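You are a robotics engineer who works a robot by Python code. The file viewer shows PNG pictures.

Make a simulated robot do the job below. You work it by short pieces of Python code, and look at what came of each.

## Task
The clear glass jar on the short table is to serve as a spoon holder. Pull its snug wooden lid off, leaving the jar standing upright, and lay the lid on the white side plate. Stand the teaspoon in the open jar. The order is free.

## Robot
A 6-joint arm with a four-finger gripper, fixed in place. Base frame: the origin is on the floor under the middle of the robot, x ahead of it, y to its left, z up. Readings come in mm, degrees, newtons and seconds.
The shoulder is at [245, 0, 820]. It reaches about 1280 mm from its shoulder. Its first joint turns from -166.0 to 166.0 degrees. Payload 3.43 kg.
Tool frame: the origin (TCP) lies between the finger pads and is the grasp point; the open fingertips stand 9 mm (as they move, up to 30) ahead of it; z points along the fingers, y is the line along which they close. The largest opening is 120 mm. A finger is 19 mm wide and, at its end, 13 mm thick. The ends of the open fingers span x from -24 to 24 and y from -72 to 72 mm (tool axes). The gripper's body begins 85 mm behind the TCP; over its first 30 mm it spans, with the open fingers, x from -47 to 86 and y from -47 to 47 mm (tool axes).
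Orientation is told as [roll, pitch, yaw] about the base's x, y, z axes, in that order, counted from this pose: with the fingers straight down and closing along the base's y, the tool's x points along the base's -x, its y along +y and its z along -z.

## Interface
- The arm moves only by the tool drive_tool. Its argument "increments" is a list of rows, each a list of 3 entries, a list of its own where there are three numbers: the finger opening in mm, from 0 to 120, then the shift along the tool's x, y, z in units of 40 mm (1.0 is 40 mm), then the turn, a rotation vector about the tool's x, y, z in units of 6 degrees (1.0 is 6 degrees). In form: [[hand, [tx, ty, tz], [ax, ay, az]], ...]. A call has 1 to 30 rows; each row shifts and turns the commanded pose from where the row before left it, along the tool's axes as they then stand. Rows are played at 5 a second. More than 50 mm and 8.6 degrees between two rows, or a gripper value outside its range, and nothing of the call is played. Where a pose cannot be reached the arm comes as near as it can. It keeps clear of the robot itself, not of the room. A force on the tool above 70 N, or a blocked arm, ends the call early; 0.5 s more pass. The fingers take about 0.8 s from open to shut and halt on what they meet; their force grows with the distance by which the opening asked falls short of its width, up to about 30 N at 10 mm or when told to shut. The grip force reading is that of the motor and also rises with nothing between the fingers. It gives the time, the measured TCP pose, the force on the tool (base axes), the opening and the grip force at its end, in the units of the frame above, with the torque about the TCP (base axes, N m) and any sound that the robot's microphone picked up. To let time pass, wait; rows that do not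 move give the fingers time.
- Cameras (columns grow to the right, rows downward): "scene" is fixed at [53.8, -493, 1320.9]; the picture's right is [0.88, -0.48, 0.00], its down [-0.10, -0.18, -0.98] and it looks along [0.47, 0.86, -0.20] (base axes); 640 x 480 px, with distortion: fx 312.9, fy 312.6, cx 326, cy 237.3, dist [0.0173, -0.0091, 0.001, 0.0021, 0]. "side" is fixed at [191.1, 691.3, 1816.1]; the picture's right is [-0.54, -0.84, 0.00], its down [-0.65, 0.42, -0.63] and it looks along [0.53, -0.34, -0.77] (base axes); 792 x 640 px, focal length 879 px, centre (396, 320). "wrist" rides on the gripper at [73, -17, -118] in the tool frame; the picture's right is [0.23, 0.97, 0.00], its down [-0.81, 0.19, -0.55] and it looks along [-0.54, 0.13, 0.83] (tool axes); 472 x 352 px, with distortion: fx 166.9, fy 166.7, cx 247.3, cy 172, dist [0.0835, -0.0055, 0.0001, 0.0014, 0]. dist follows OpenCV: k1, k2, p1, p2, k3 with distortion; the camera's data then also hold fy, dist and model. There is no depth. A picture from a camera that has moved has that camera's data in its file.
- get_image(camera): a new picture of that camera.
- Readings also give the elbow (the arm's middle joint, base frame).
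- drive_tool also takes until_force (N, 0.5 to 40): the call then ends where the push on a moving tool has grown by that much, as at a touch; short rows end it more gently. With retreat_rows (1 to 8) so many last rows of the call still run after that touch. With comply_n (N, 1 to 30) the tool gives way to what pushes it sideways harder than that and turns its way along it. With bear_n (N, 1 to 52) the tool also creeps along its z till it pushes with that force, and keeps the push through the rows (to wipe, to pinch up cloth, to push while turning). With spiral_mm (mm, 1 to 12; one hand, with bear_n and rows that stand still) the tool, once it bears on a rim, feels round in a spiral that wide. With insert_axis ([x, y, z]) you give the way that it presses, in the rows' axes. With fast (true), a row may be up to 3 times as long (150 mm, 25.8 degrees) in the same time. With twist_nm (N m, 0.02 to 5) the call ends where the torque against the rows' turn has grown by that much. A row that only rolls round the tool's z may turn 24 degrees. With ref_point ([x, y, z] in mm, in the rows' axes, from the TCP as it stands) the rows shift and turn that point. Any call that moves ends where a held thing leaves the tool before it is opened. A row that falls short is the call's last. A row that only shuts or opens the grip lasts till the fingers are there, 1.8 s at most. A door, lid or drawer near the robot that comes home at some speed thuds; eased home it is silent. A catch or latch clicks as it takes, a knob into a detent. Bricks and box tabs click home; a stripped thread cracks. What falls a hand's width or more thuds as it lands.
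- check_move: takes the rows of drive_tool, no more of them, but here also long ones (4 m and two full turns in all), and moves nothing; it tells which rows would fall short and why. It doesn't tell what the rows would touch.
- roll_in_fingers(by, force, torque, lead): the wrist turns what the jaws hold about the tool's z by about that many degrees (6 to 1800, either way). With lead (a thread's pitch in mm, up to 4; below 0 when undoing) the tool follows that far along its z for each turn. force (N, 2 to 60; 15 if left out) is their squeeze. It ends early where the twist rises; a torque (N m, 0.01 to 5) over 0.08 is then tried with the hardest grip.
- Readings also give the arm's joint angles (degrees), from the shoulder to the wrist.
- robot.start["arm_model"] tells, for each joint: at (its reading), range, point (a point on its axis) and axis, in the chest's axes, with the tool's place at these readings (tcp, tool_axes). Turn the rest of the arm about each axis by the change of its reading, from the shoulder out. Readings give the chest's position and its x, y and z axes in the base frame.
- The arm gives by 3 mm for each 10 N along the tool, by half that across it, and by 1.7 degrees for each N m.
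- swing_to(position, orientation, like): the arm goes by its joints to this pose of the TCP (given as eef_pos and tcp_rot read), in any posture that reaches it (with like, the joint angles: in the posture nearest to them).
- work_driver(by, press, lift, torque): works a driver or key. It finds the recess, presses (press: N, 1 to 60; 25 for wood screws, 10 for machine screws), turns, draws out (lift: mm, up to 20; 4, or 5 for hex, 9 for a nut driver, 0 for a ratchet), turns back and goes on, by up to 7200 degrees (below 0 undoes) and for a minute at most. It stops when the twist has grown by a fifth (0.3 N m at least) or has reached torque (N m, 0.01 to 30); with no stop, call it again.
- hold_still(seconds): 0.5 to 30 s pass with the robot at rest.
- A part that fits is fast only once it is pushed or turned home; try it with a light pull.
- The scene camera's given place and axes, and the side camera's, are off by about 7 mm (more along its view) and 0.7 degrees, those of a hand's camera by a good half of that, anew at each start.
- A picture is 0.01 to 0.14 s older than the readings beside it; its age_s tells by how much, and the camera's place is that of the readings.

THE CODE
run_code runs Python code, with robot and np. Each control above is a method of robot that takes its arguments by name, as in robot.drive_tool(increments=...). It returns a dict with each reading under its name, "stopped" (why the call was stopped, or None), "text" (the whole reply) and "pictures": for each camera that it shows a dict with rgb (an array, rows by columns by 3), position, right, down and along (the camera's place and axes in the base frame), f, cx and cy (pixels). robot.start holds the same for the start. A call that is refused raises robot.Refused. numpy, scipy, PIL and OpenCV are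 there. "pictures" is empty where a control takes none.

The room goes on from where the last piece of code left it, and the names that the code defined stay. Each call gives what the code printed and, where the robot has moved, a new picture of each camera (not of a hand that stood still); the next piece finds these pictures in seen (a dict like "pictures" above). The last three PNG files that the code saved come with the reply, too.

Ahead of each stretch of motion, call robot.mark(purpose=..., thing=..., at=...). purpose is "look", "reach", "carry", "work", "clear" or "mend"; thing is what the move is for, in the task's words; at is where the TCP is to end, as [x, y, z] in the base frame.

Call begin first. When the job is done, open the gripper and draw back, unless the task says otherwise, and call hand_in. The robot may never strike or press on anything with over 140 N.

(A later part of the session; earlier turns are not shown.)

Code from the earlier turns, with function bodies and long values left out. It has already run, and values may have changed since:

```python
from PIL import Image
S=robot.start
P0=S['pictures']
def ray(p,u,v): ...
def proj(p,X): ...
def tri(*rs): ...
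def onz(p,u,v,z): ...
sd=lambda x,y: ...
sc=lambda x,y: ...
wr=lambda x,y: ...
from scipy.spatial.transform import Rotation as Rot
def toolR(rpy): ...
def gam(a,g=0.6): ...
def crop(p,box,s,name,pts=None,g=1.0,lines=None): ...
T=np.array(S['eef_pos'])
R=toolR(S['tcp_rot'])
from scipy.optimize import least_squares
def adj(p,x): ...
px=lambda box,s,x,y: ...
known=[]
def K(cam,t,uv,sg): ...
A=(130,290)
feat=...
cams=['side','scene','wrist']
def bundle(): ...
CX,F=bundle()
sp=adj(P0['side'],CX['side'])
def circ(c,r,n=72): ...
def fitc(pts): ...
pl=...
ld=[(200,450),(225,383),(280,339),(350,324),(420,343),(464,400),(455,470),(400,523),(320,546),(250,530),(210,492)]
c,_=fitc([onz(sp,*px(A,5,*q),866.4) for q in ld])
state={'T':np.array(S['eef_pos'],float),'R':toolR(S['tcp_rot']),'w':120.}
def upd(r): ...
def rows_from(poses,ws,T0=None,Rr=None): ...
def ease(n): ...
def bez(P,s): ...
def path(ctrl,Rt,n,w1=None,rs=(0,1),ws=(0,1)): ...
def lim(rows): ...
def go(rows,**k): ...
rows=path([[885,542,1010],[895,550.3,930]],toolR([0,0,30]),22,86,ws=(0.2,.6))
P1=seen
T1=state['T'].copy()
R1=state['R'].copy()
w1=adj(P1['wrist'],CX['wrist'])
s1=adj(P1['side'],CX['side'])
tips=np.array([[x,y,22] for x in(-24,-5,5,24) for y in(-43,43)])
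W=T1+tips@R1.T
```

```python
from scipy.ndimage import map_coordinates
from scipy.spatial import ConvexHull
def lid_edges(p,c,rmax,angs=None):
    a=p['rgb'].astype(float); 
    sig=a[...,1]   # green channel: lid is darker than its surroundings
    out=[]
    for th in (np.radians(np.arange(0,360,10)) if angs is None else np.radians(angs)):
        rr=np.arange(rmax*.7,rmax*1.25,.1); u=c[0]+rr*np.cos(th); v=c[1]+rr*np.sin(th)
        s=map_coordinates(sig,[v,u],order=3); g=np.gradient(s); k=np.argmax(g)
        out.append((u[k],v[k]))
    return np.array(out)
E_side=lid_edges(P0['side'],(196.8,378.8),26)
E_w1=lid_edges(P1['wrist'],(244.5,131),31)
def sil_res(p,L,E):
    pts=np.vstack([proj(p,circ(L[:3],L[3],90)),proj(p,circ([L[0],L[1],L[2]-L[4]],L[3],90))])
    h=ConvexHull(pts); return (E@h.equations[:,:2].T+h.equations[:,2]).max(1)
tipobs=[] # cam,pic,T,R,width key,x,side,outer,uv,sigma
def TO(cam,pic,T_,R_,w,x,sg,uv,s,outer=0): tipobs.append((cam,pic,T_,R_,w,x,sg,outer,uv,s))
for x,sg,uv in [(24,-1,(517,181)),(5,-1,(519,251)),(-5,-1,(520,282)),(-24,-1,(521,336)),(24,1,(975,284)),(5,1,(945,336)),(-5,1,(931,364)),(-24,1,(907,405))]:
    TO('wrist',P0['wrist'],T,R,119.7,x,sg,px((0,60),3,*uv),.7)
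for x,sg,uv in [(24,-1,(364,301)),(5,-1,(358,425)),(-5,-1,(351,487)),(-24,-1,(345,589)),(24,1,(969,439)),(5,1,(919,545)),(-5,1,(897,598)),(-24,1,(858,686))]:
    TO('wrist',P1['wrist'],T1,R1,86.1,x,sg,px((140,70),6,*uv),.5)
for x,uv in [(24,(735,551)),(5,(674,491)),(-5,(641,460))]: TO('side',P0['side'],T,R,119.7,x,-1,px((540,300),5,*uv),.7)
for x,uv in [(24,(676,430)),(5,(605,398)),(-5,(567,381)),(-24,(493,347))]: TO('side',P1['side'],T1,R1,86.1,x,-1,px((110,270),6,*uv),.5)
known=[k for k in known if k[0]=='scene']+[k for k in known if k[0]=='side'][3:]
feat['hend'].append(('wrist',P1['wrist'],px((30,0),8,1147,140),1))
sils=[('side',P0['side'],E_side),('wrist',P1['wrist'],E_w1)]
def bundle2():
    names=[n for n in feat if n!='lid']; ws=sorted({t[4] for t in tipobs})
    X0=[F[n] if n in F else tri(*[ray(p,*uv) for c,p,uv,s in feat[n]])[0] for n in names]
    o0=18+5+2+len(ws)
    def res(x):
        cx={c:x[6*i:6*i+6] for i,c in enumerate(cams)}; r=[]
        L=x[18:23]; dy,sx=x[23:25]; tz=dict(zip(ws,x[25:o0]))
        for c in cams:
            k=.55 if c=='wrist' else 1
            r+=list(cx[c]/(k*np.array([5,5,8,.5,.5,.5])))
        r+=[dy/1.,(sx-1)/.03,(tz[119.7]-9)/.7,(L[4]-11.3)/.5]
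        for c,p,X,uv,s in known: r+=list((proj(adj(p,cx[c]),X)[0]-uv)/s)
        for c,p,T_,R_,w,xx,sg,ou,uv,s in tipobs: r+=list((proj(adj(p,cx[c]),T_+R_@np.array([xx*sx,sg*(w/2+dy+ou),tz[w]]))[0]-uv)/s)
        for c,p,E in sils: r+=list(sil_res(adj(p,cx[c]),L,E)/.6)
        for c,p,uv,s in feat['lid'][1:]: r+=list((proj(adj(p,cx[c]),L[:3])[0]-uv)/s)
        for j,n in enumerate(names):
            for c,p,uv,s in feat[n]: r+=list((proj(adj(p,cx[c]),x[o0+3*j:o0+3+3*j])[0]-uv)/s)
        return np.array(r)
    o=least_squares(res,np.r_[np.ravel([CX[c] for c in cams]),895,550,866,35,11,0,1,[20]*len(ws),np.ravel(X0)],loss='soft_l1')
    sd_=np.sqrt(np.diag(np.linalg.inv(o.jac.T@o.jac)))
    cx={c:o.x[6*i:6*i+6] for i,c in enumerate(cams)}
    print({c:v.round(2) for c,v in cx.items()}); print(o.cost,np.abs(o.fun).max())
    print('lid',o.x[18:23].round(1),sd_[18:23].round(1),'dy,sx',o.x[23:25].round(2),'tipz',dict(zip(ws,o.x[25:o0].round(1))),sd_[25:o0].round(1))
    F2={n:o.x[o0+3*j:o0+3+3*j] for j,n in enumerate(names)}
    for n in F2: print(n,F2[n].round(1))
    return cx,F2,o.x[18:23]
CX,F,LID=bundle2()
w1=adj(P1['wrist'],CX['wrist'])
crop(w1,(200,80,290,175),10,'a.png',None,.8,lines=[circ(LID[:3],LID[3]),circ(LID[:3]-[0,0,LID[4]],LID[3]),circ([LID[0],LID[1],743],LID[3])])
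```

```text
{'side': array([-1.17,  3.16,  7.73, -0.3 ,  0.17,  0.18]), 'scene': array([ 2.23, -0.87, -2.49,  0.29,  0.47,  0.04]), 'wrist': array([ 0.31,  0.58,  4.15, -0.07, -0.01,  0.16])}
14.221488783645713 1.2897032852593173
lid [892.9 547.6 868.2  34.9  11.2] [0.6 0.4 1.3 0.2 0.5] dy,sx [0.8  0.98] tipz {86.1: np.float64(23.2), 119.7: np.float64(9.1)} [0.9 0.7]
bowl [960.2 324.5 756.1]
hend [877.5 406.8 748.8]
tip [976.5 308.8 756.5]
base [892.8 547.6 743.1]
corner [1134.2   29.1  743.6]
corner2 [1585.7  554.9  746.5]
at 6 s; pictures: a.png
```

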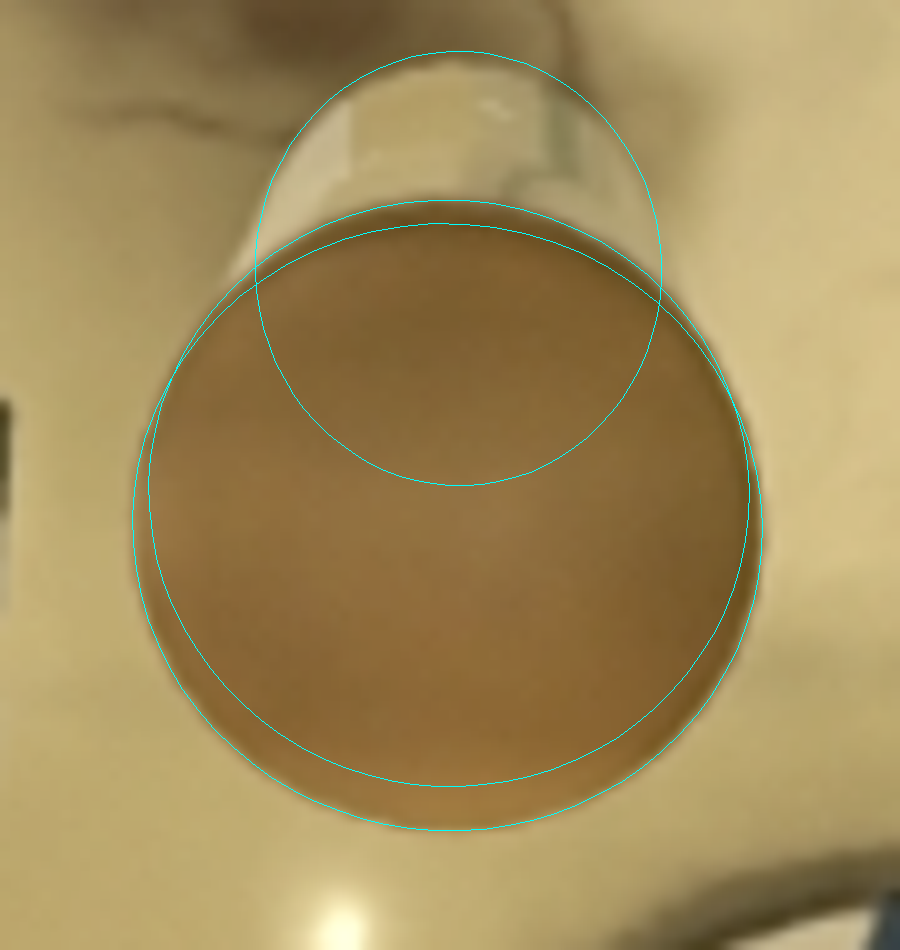

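```python
robot.mark(purpose="reach",thing="wooden lid",at=[893,548,887])
rows=path([[892.9,547.6,915],[892.9,547.6,887]],toolR([0,0,30]),6,80)
r=go(rows)
P2=r['pictures']; T2=state['T'].copy(); R2=state['R'].copy()
w2=adj(P2['wrist'],CX['wrist']); s2=adj(P2['side'],CX['side'])
tips=np.array([[x*.98,y,24.8] for x in(-24,-5,5,24) for y in(-40.8,40.8)])
W=T2+tips@R2.T
Ls=[circ(LID[:3],LID[3]),circ(LID[:3]-[0,0,LID[4]],LID[3])]
crop(w2,(170,90,330,220),8,'a.png',W,.6,lines=Ls)
crop(s2,(130,300,250,460),7,'b.png',W,.6,lines=Ls)
```

```text
{'stopped': None, 'clock': 7.4, 'eef_pos': [893.5, 547.8, 887.6], 'tcp_rot': [0.3, 0.5, 30.1], 'ft_force': [0.2, -0.2, -0.3], 'moment': [0.0, 0.01, -0.02], 'gripper_width': 79.8, 'finger_force': 0.1, 'joint angles': [-40.8, 37.3, 0.0, 99.5, -0.1, 89.8, 10.7], "joints allow a turn about the tool's z of": [160.0, -180.0]}
Traceback (most recent call last):
  File "code9", line 6, in <module>
    w2=adj(P2['wrist'],CX['wrist']); s2=adj(P2['side'],CX['side'])
           ~~^^^^^^^^^
KeyError: 'wrist'
at 7 s; pictures: scene, wrist, side
```

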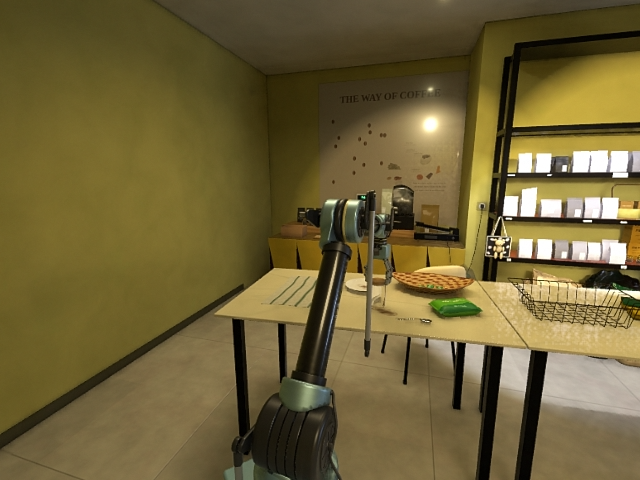

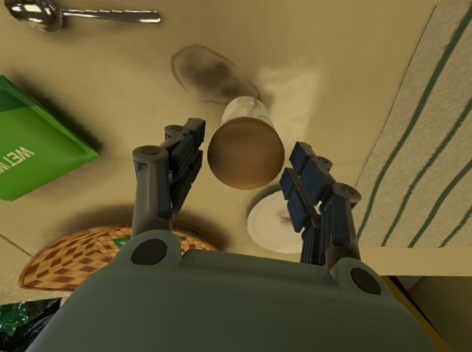

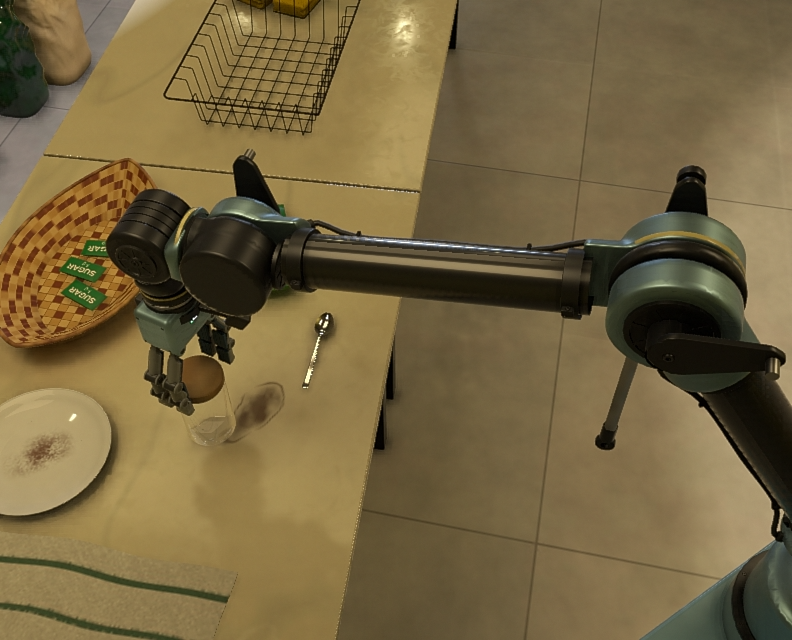

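```python
P2=seen
w2=adj(P2['wrist'],CX['wrist']); s2=adj(P2['side'],CX['side'])
tips=np.array([[x*.98,y,24.8] for x in(-24,-5,5,24) for y in(-40.7,40.7)])
W=T2+tips@R2.T
Ls=[circ(LID[:3],LID[3]),circ(LID[:3]-[0,0,LID[4]],LID[3])]
crop(w2,(170,90,330,220),8,'a.png',W,.6,lines=Ls)
crop(s2,(130,300,250,460),7,'b.png',W,.6,lines=Ls)
```

```text
at 7 s; pictures: a.png, b.png
```

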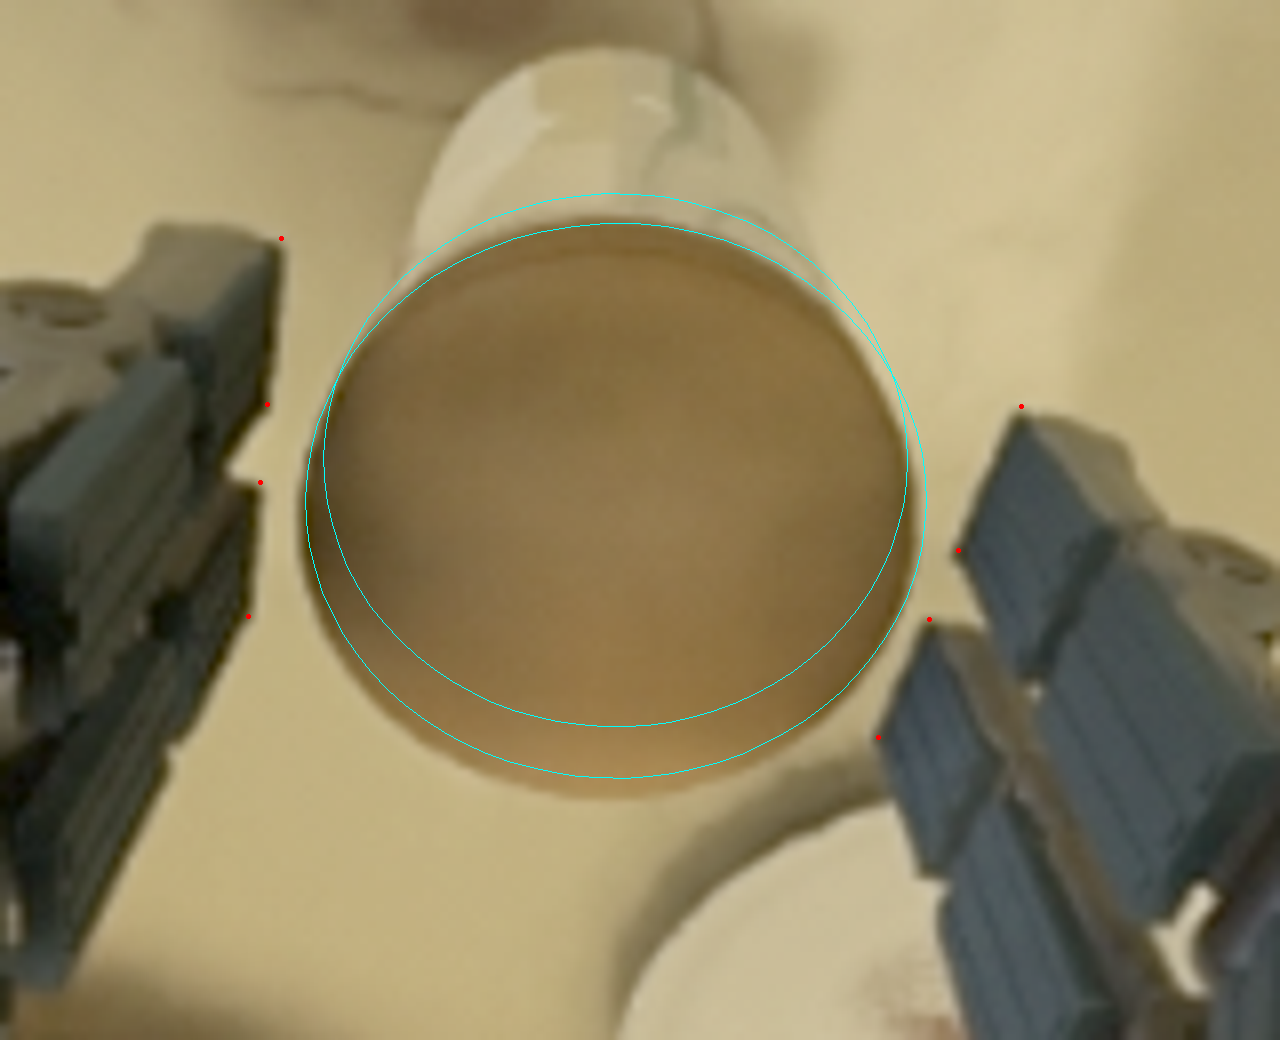

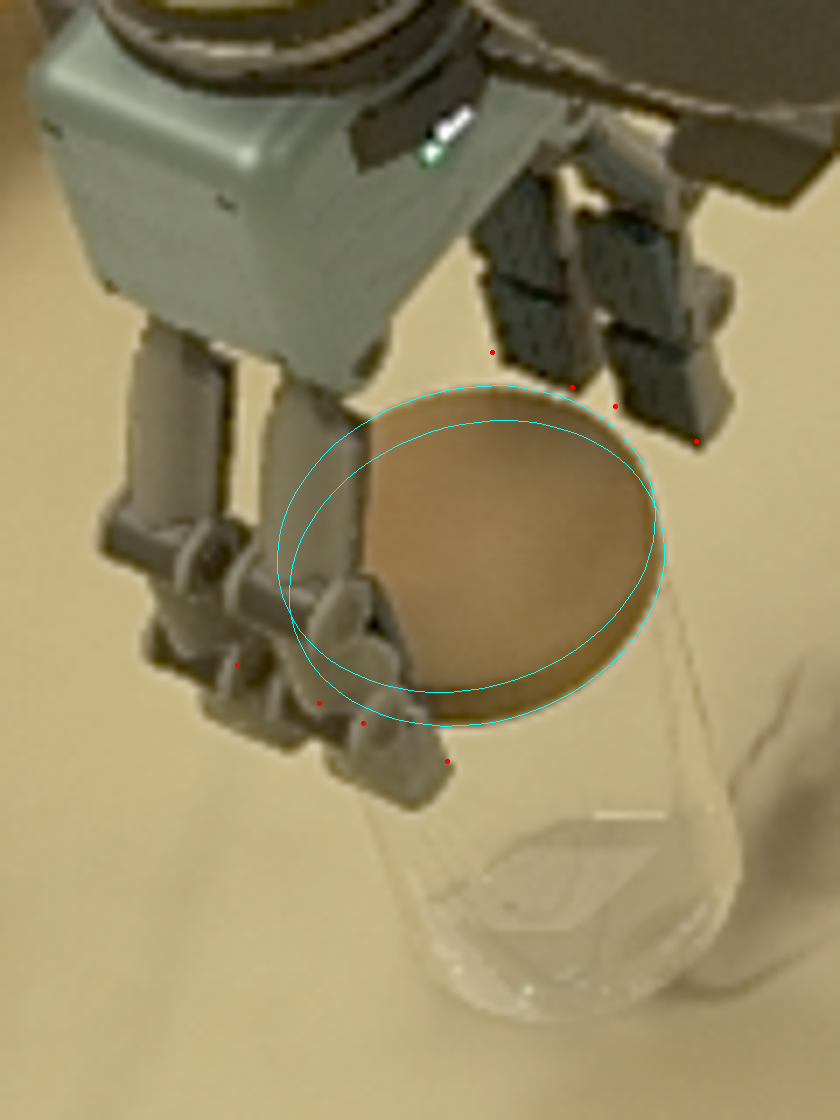

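```python
E_w2=lid_edges(P2['wrist'],(245.5,153),37)
o=least_squares(lambda x:sil_res(w2,[*x,LID[3],LID[4]],E_w2),LID[:3],loss='soft_l1')
print(o.x, R2.T@(o.x-T2), np.abs(o.fun).round(1))
o1=least_squares(lambda x:sil_res(w1,[*x,LID[3],LID[4]],E_w1),LID[:3],loss='soft_l1'); print(o1.x)
print(np.stack([P2['wrist'][k] for k in('right','down','along')])@R2, R2.T@(P2['wrist']['position']-T2))
print(np.stack([P1['wrist'][k] for k in('right','down','along')])@R1, R1.T@(P1['wrist']['position']-T1))
```

```text
[895.01312635 548.35185829 869.71825398] [-1.74183158 -0.37495642 17.86550783] [0.  0.2 0.  0.1 0.1 0.1 0.1 0.  0.1 0.2 0.1 0.  0.1 0.  0.  0.1 0.2 0.1
 0.  0.2 0.1 0.1 0.  0.2 0.  0.  0.2 0.2 0.  0.1 0.2 0.1 0.3 0.1 0.1 0.3]
[892.82275483 547.49472941 868.62056212]
[[ 2.29687565e-01  9.73327387e-01  4.00510369e-04]
 [-8.10489807e-01  1.91445103e-01 -5.53599074e-01]
 [-5.38949042e-01  1.26789730e-01  8.32803809e-01]] [  74.07642465  -16.91374778 -118.24824924]
[[ 0.23303735  0.97250156 -0.00372159]
 [-0.81172462  0.19232304 -0.55162126]
 [-0.53566255  0.13151006  0.83420597]] [  74.20252126  -17.94681948 -118.2589849 ]
at 7 s; pictures: none, as the robot has not moved
```

```python
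Z=[0,0,0]
robot.mark(purpose="work",thing="wooden lid",at=[893,548,895])
r=go([[58,Z,Z],[58,Z,Z],[58,Z,Z]])
P3={c:robot.get_image(camera=c)['pictures'][c] for c in('wrist','side')}
T3=state['T'].copy();R3=state['R'].copy()
r=go([[58,[0,0,-.05],Z]]*4+[[58,Z,Z]]*3)
P4={c:robot.get_image(camera=c)['pictures'][c] for c in('wrist','side')}
def pair(ps,box,s,name,g=.7):
    ims=[Image.fromarray(gam(p['rgb'],g)).crop(box) for p in ps]
    ims=[i.resize((i.width*s,i.height*s),Image.BICUBIC) for i in ims]
    o=Image.new('RGB',(sum(i.width for i in ims),ims[0].height)); x=0
    for i in ims: o.paste(i,(x,0)); x+=i.width
    o.save(name)
pair([P3['side'],P4['side']],(150,330,250,460),7,'a.png')
pair([P3['wrist'],P4['wrist']],(185,80,315,210),5,'b.png')
```

```text
{'stopped': None, 'clock': 8.4, 'eef_pos': [892.5, 546.7, 889.3], 'tcp_rot': [0.3, 0.6, 30.1], 'ft_force': [-0.7, -1.1, 1.1], 'mean force': [0.12, -0.68, 0.48], 'moment': [-0.02, 0.03, 0.0], 'gripper_width': 68.6, 'finger_force': 30.0, 'joint angles': [-40.7, 37.3, 0.0, 99.5, -0.1, 90.0, 10.7], "joints allow a turn about the tool's z of": [160.0, -180.0]}
{'stopped': None, 'clock': 9.9, 'eef_pos': [893.2, 545.9, 897.1], 'tcp_rot': [0.3, 0.5, 30.1], 'ft_force': [-0.2, 0.3, -2.8], 'mean force': [-0.33, -0.11, -2.96], 'moment': [-0.02, 0.01, 0.01], 'gripper_width': 68.6, 'finger_force': 29.6, 'joint angles': [-40.7, 37.1, 0.0, 98.5, -0.1, 89.9, 10.6], "joints allow a turn about the tool's z of": [160.0, -180.0]}
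at 10 s; pictures: scene, wrist, side, a.png, b.png
```

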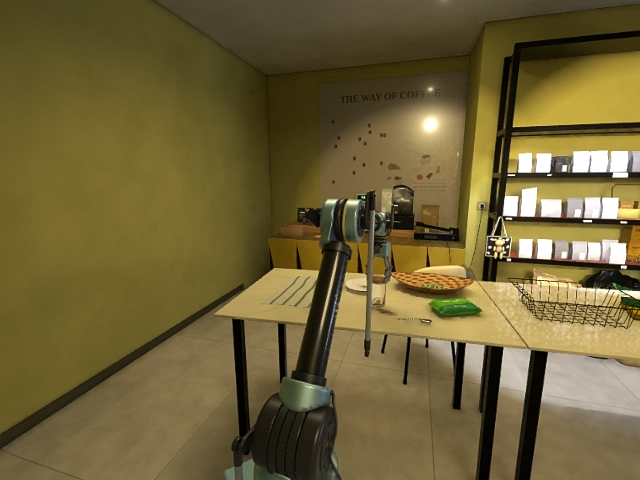

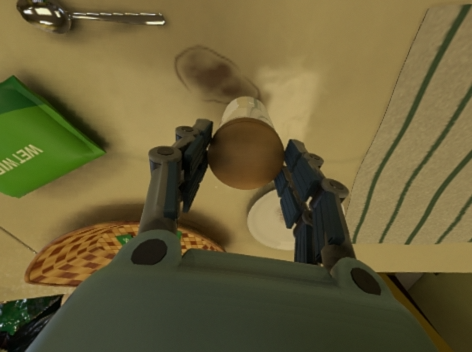

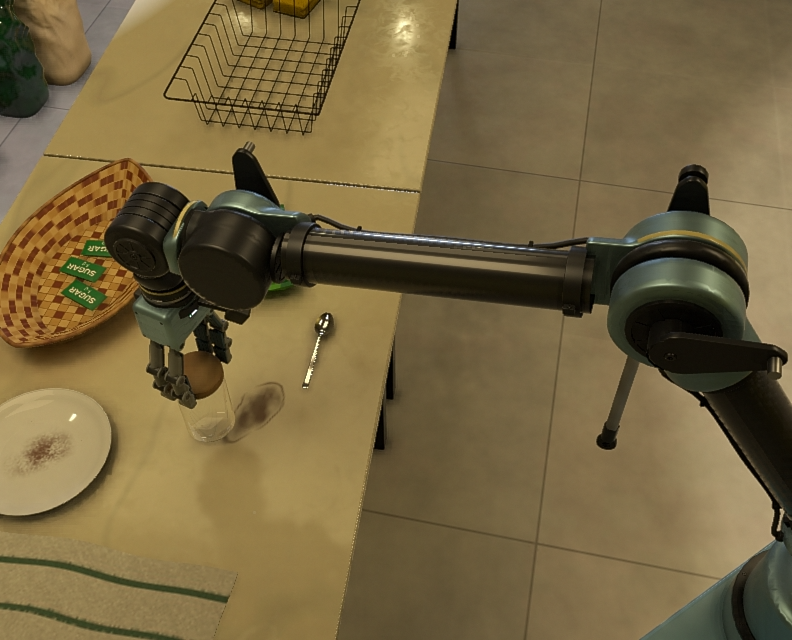

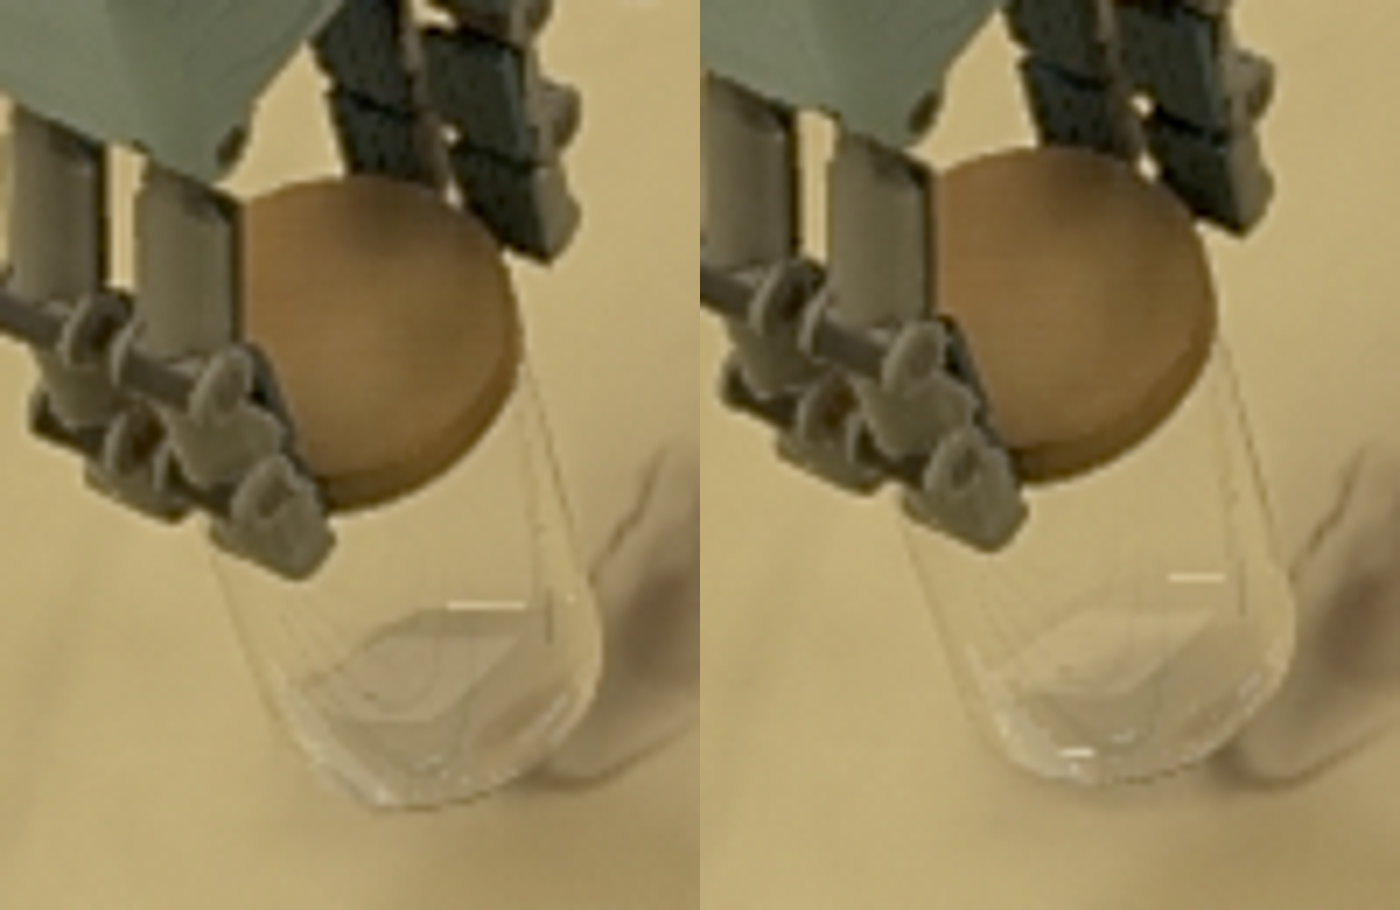

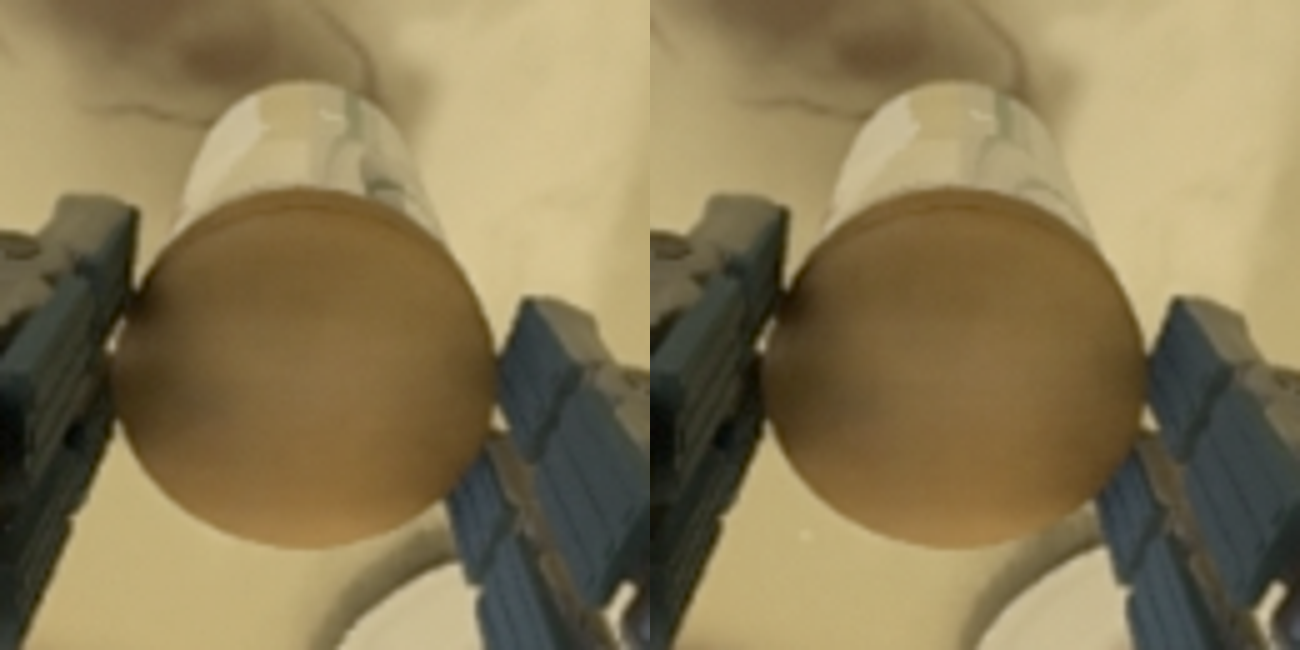

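```python
T4=state['T'].copy();R4=state['R'].copy()
w4=adj(P4['wrist'],CX['wrist']); s4=adj(P4['side'],CX['side'])
E=lid_edges(P4['wrist'],(245.5,153),37,list(range(50,131,5))+list(range(235,326,5)))
o=least_squares(lambda x:sil_res(w4,[*x,LID[3],LID[4]],E),LID[:3]+[0,0,8],loss='soft_l1')
L4=o.x; print(o.x, R4.T@(o.x-T4), np.abs(o.fun).max())
tips=np.array([[x*.98,y,26.8] for x in(-24,-5,5,24) for y in(-35.1,35.1)])
W=T4+tips@R4.T
Ls=[circ(L4,LID[3]),circ(L4-[0,0,LID[4]],LID[3])]
crop(w4,(185,90,315,200),9,'a.png',W,.55,lines=Ls)
crop(s4,(150,335,250,450),10,'b.png',W,.6,lines=Ls)
crop(s4,(150,335,250,450),10,'c.png',None,.8)
```

```text
[894.49826989 546.32759549 879.19015731] [-1.49388371 -0.37486819 17.89577026] 8.79248886001892
at 10 s; pictures: a.png, b.png, c.png
```

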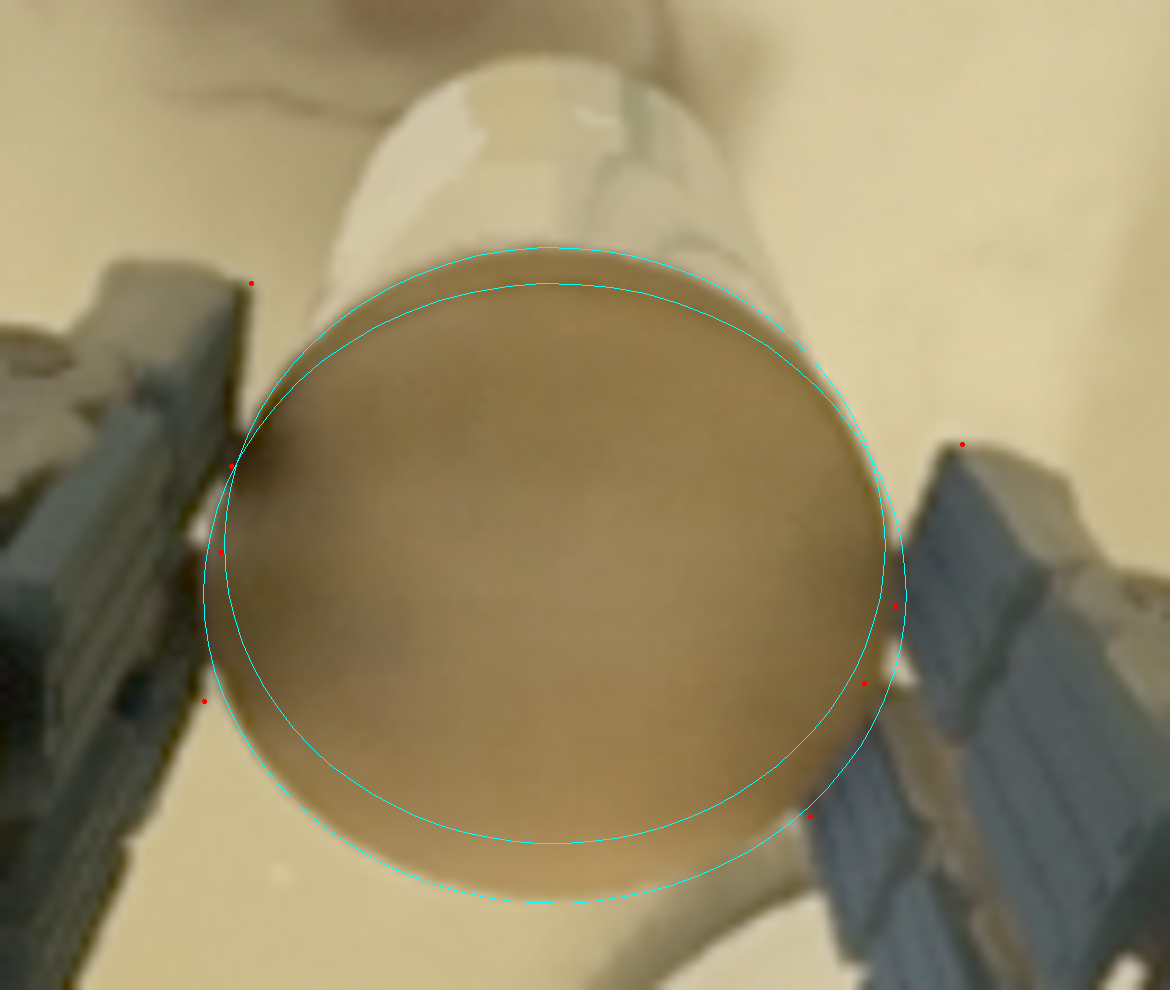

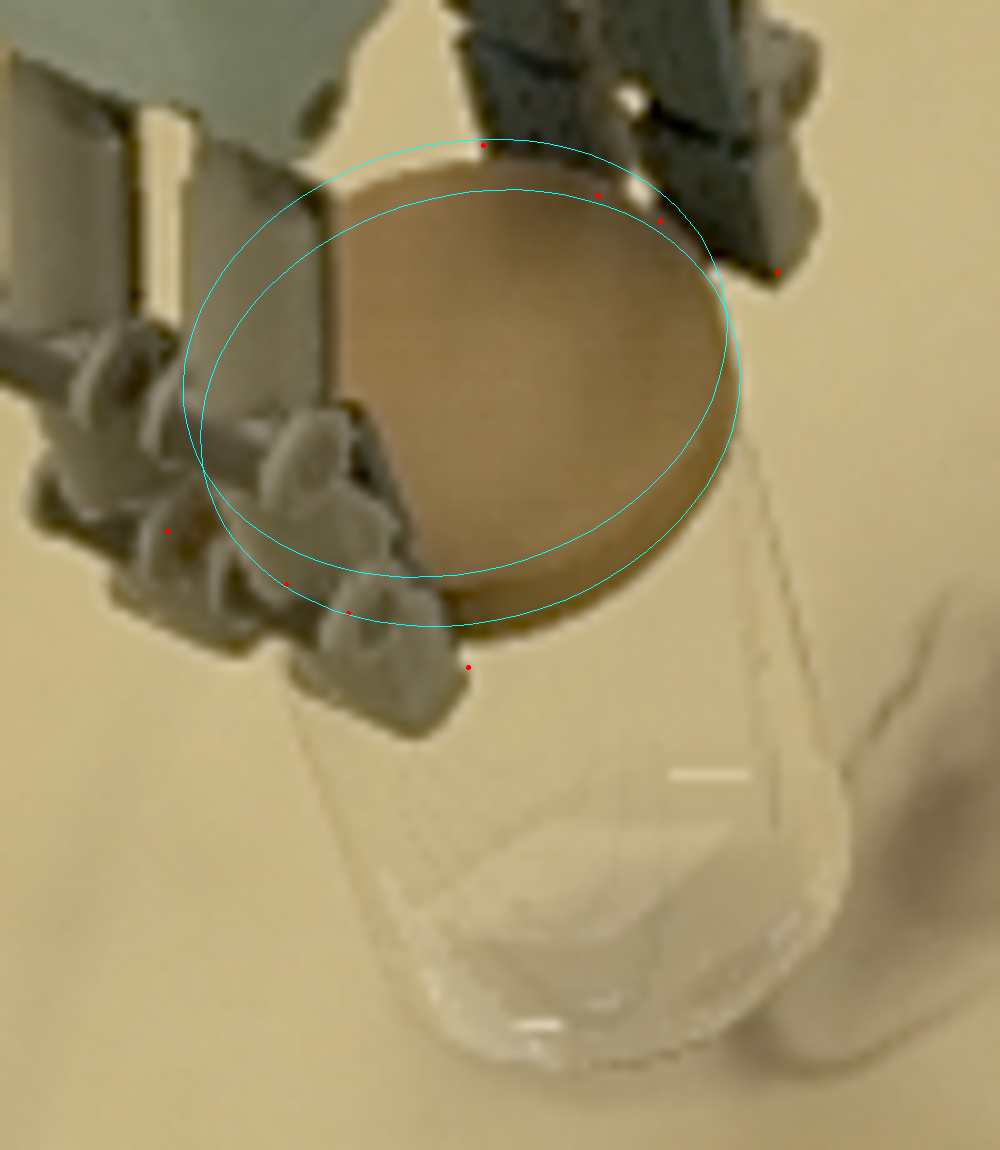

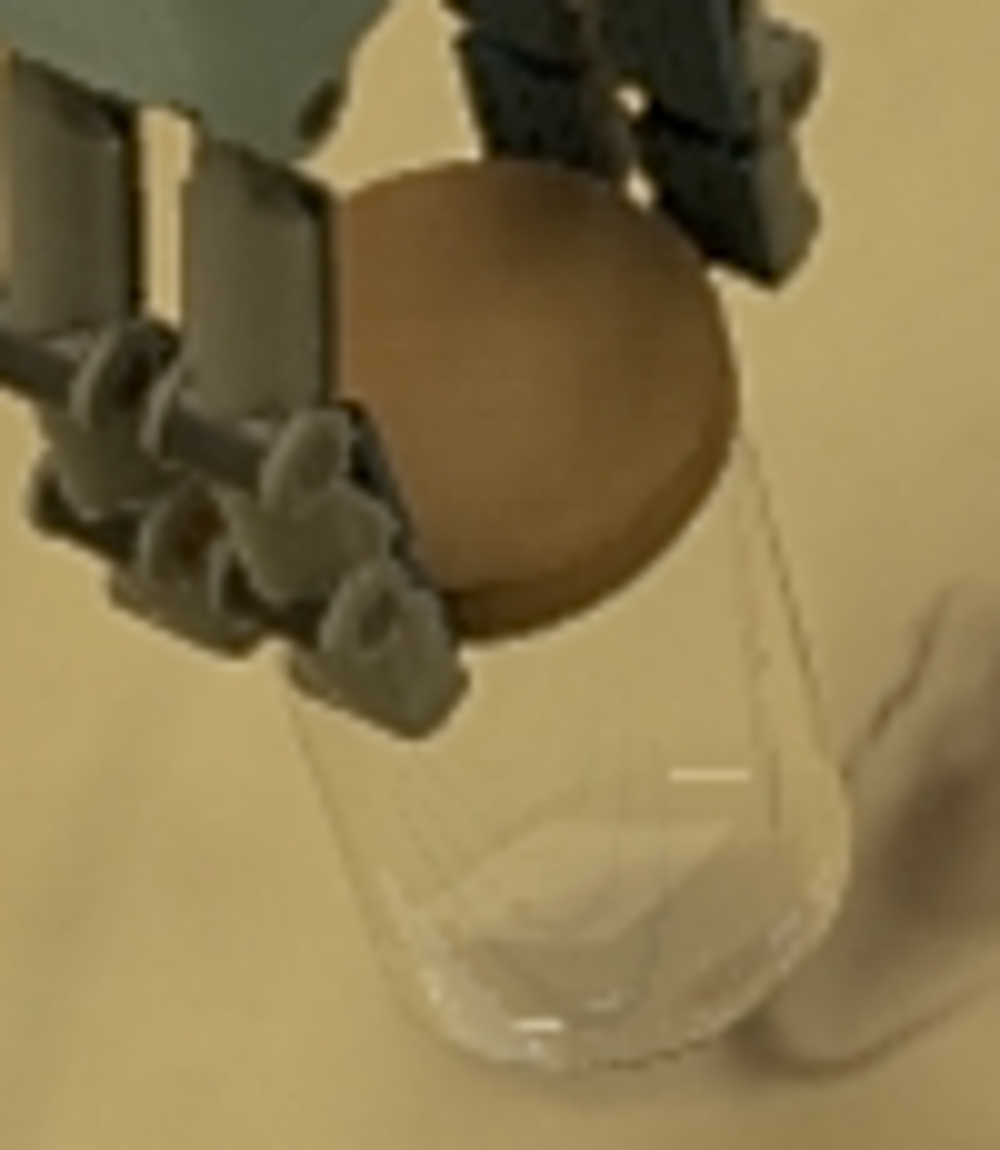

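```python
r=upd(robot.hold_still(seconds=3))
P5={c:robot.get_image(camera=c)['pictures'][c] for c in('wrist','side','scene')}
pair([P4['side'],P5['side']],(150,330,250,460),7,'a.png')
pair([P4['wrist'],P5['wrist']],(185,80,315,210),5,'b.png')
pair([P0['scene'],P5['scene']],(355,255,405,320),12,'c.png')
```

```text
{'stopped': None, 'clock': 12.9, 'eef_pos': [893.2, 545.8, 897.1], 'tcp_rot': [0.3, 0.5, 30.1], 'ft_force': [1.1, -0.3, -2.6], 'mean force': [0.03, -0.07, -2.76], 'moment': [0.02, 0.0, -0.01], 'gripper_width': 68.6, 'finger_force': 29.8, 'joint angles': [-40.7, 37.1, 0.0, 98.5, -0.1, 89.9, 10.6]}
at 13 s; pictures: scene, wrist, side, a.png, b.png, c.png
```

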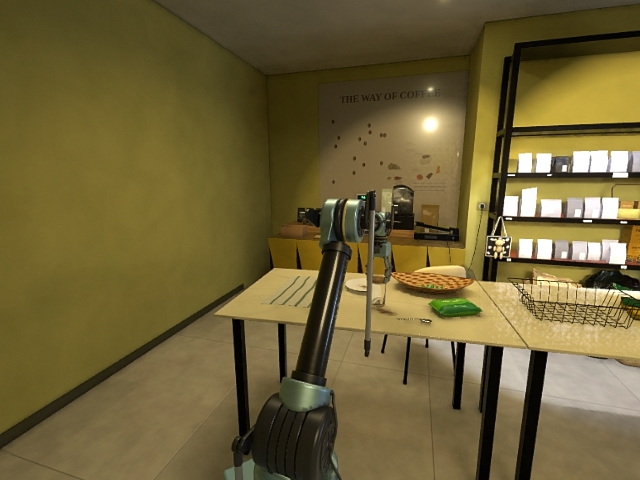

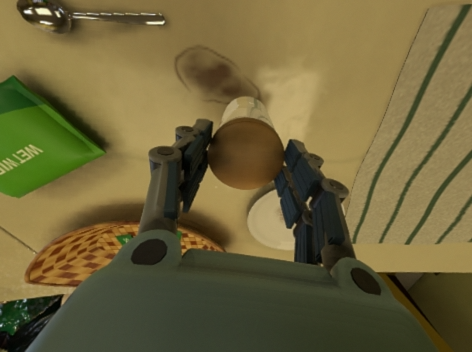

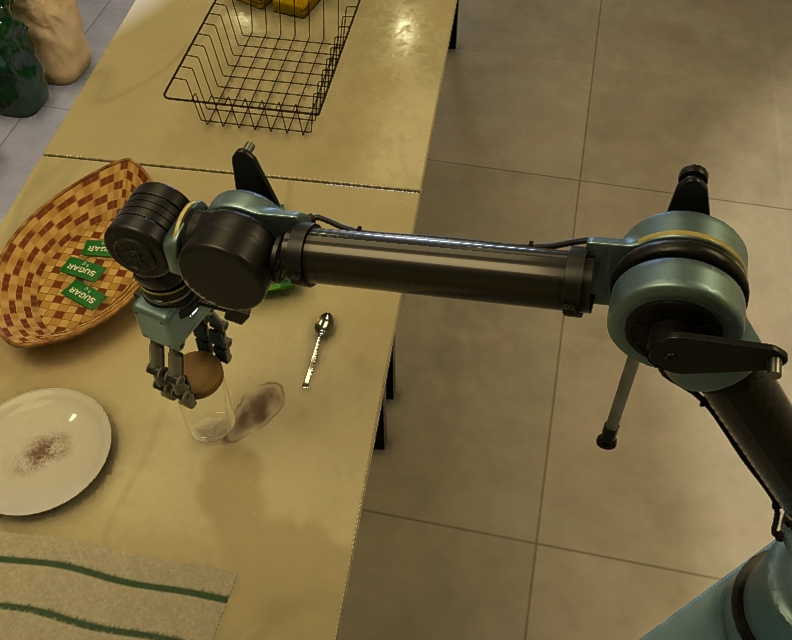

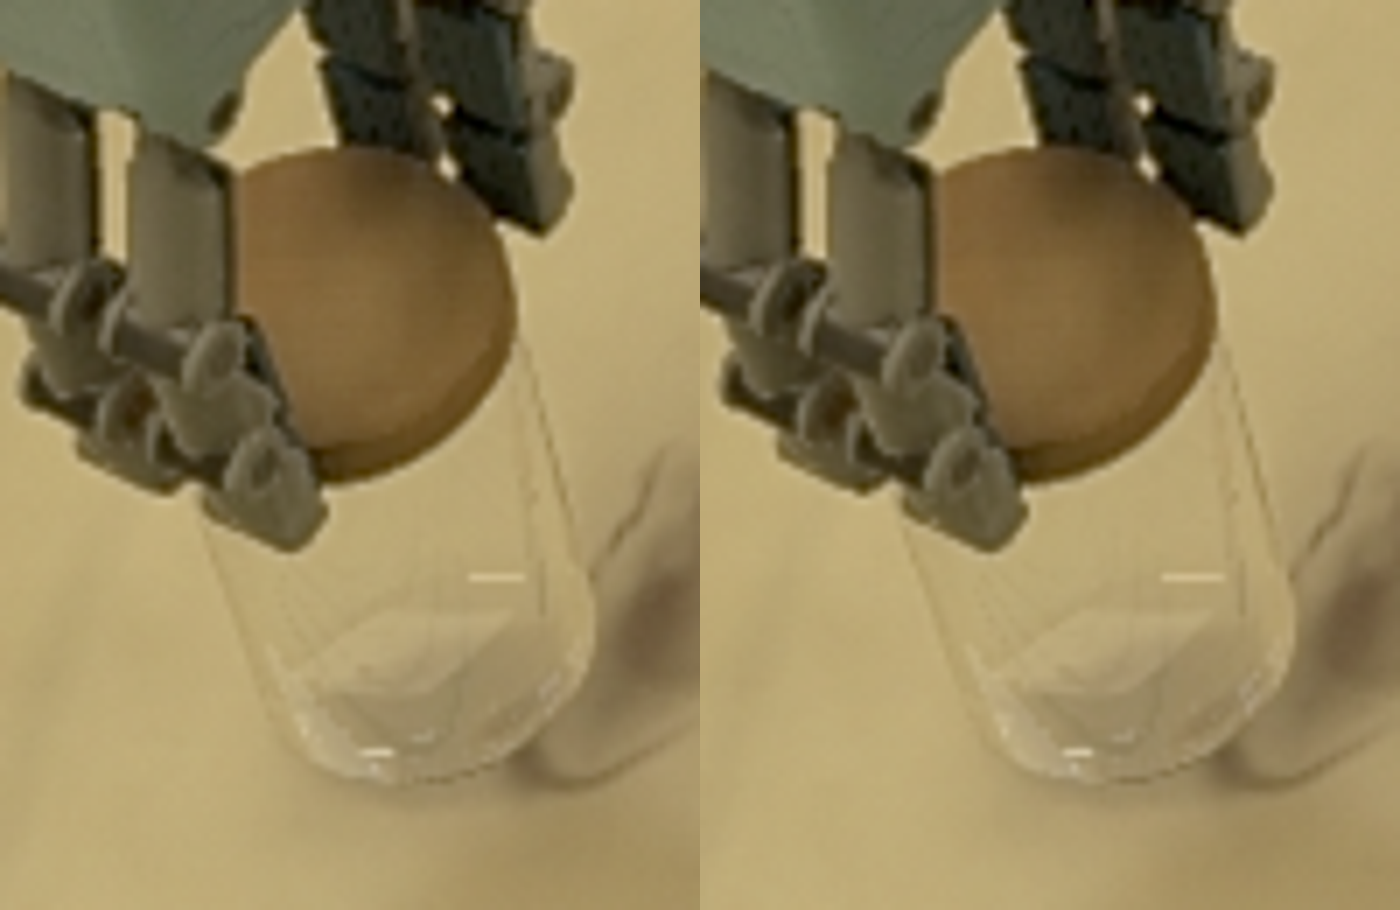

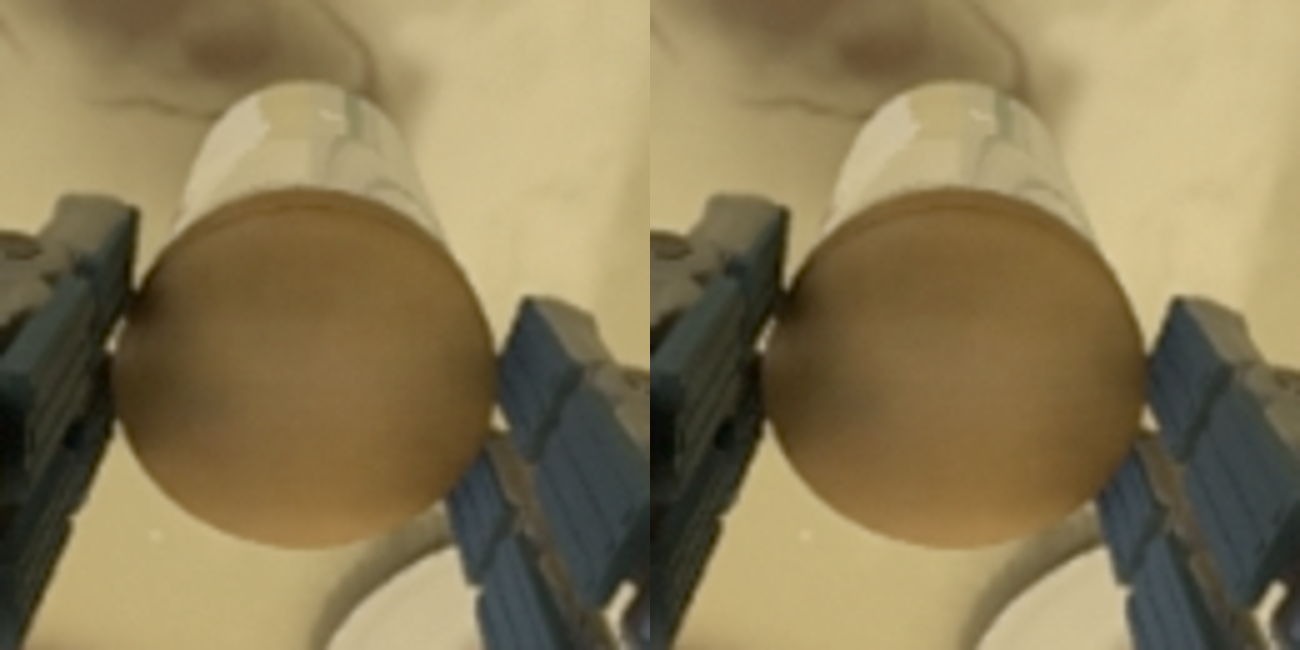

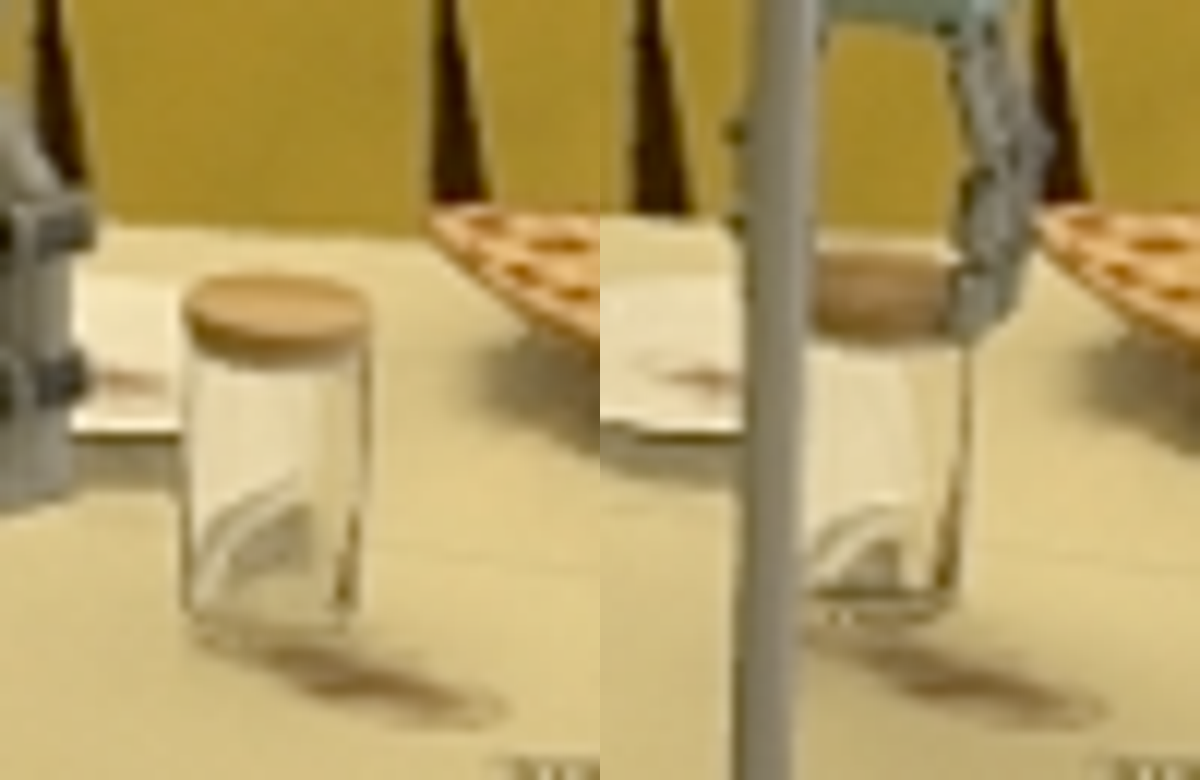

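```python
robot.mark(purpose="mend",thing="wooden lid",at=[893,547,892])
r=go([[58,[0,0,.1],Z]]*2+[[58,Z,Z]]+[[74,Z,Z]]*2+[[74,[0,0,-3.3/40],Z]]+[[74,Z,Z]]+[[58,Z,Z]]*4)
P6={c:robot.get_image(camera=c)['pictures'][c] for c in('wrist','side')}
robot.mark(purpose="work",thing="wooden lid",at=[893,547,898])
r=go([[58,[0,0,-.05],Z]]*3+[[58,Z,Z]]*4)
P7={c:robot.get_image(camera=c)['pictures'][c] for c in('wrist','side')}
pair([P6['side'],P7['side']],(150,330,250,460),7,'a.png')
pair([P6['wrist'],P7['wrist']],(185,80,315,210),5,'b.png')
```

```text
{'stopped': None, 'clock': 15.7, 'eef_pos': [893.5, 545.6, 892.0], 'tcp_rot': [-0.1, 0.3, 30.1], 'ft_force': [0.8, -0.6, 1.0], 'mean force': [0.44, -0.34, 0.64], 'moment': [0.01, 0.04, 0.02], 'gripper_width': 68.6, 'finger_force': 29.8, 'joint angles': [-40.7, 37.1, 0.0, 99.2, -0.5, 89.8, 10.6], "joints allow a turn about the tool's z of": [160.0, -180.0]}
{'stopped': None, 'clock': 17.2, 'eef_pos': [891.7, 546.2, 897.7], 'tcp_rot': [-0.1, 0.3, 30.1], 'ft_force': [-0.5, 0.2, -3.5], 'mean force': [0.18, -0.11, -2.5], 'moment': [-0.01, 0.01, -0.02], 'gripper_width': 68.6, 'finger_force': 30.0, 'joint angles': [-40.8, 37.0, 0.0, 98.5, -0.5, 89.8, 10.7], "joints allow a turn about the tool's z of": [160.0, -180.0]}
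at 17 s; pictures: scene, wrist, side, a.png, b.png
```

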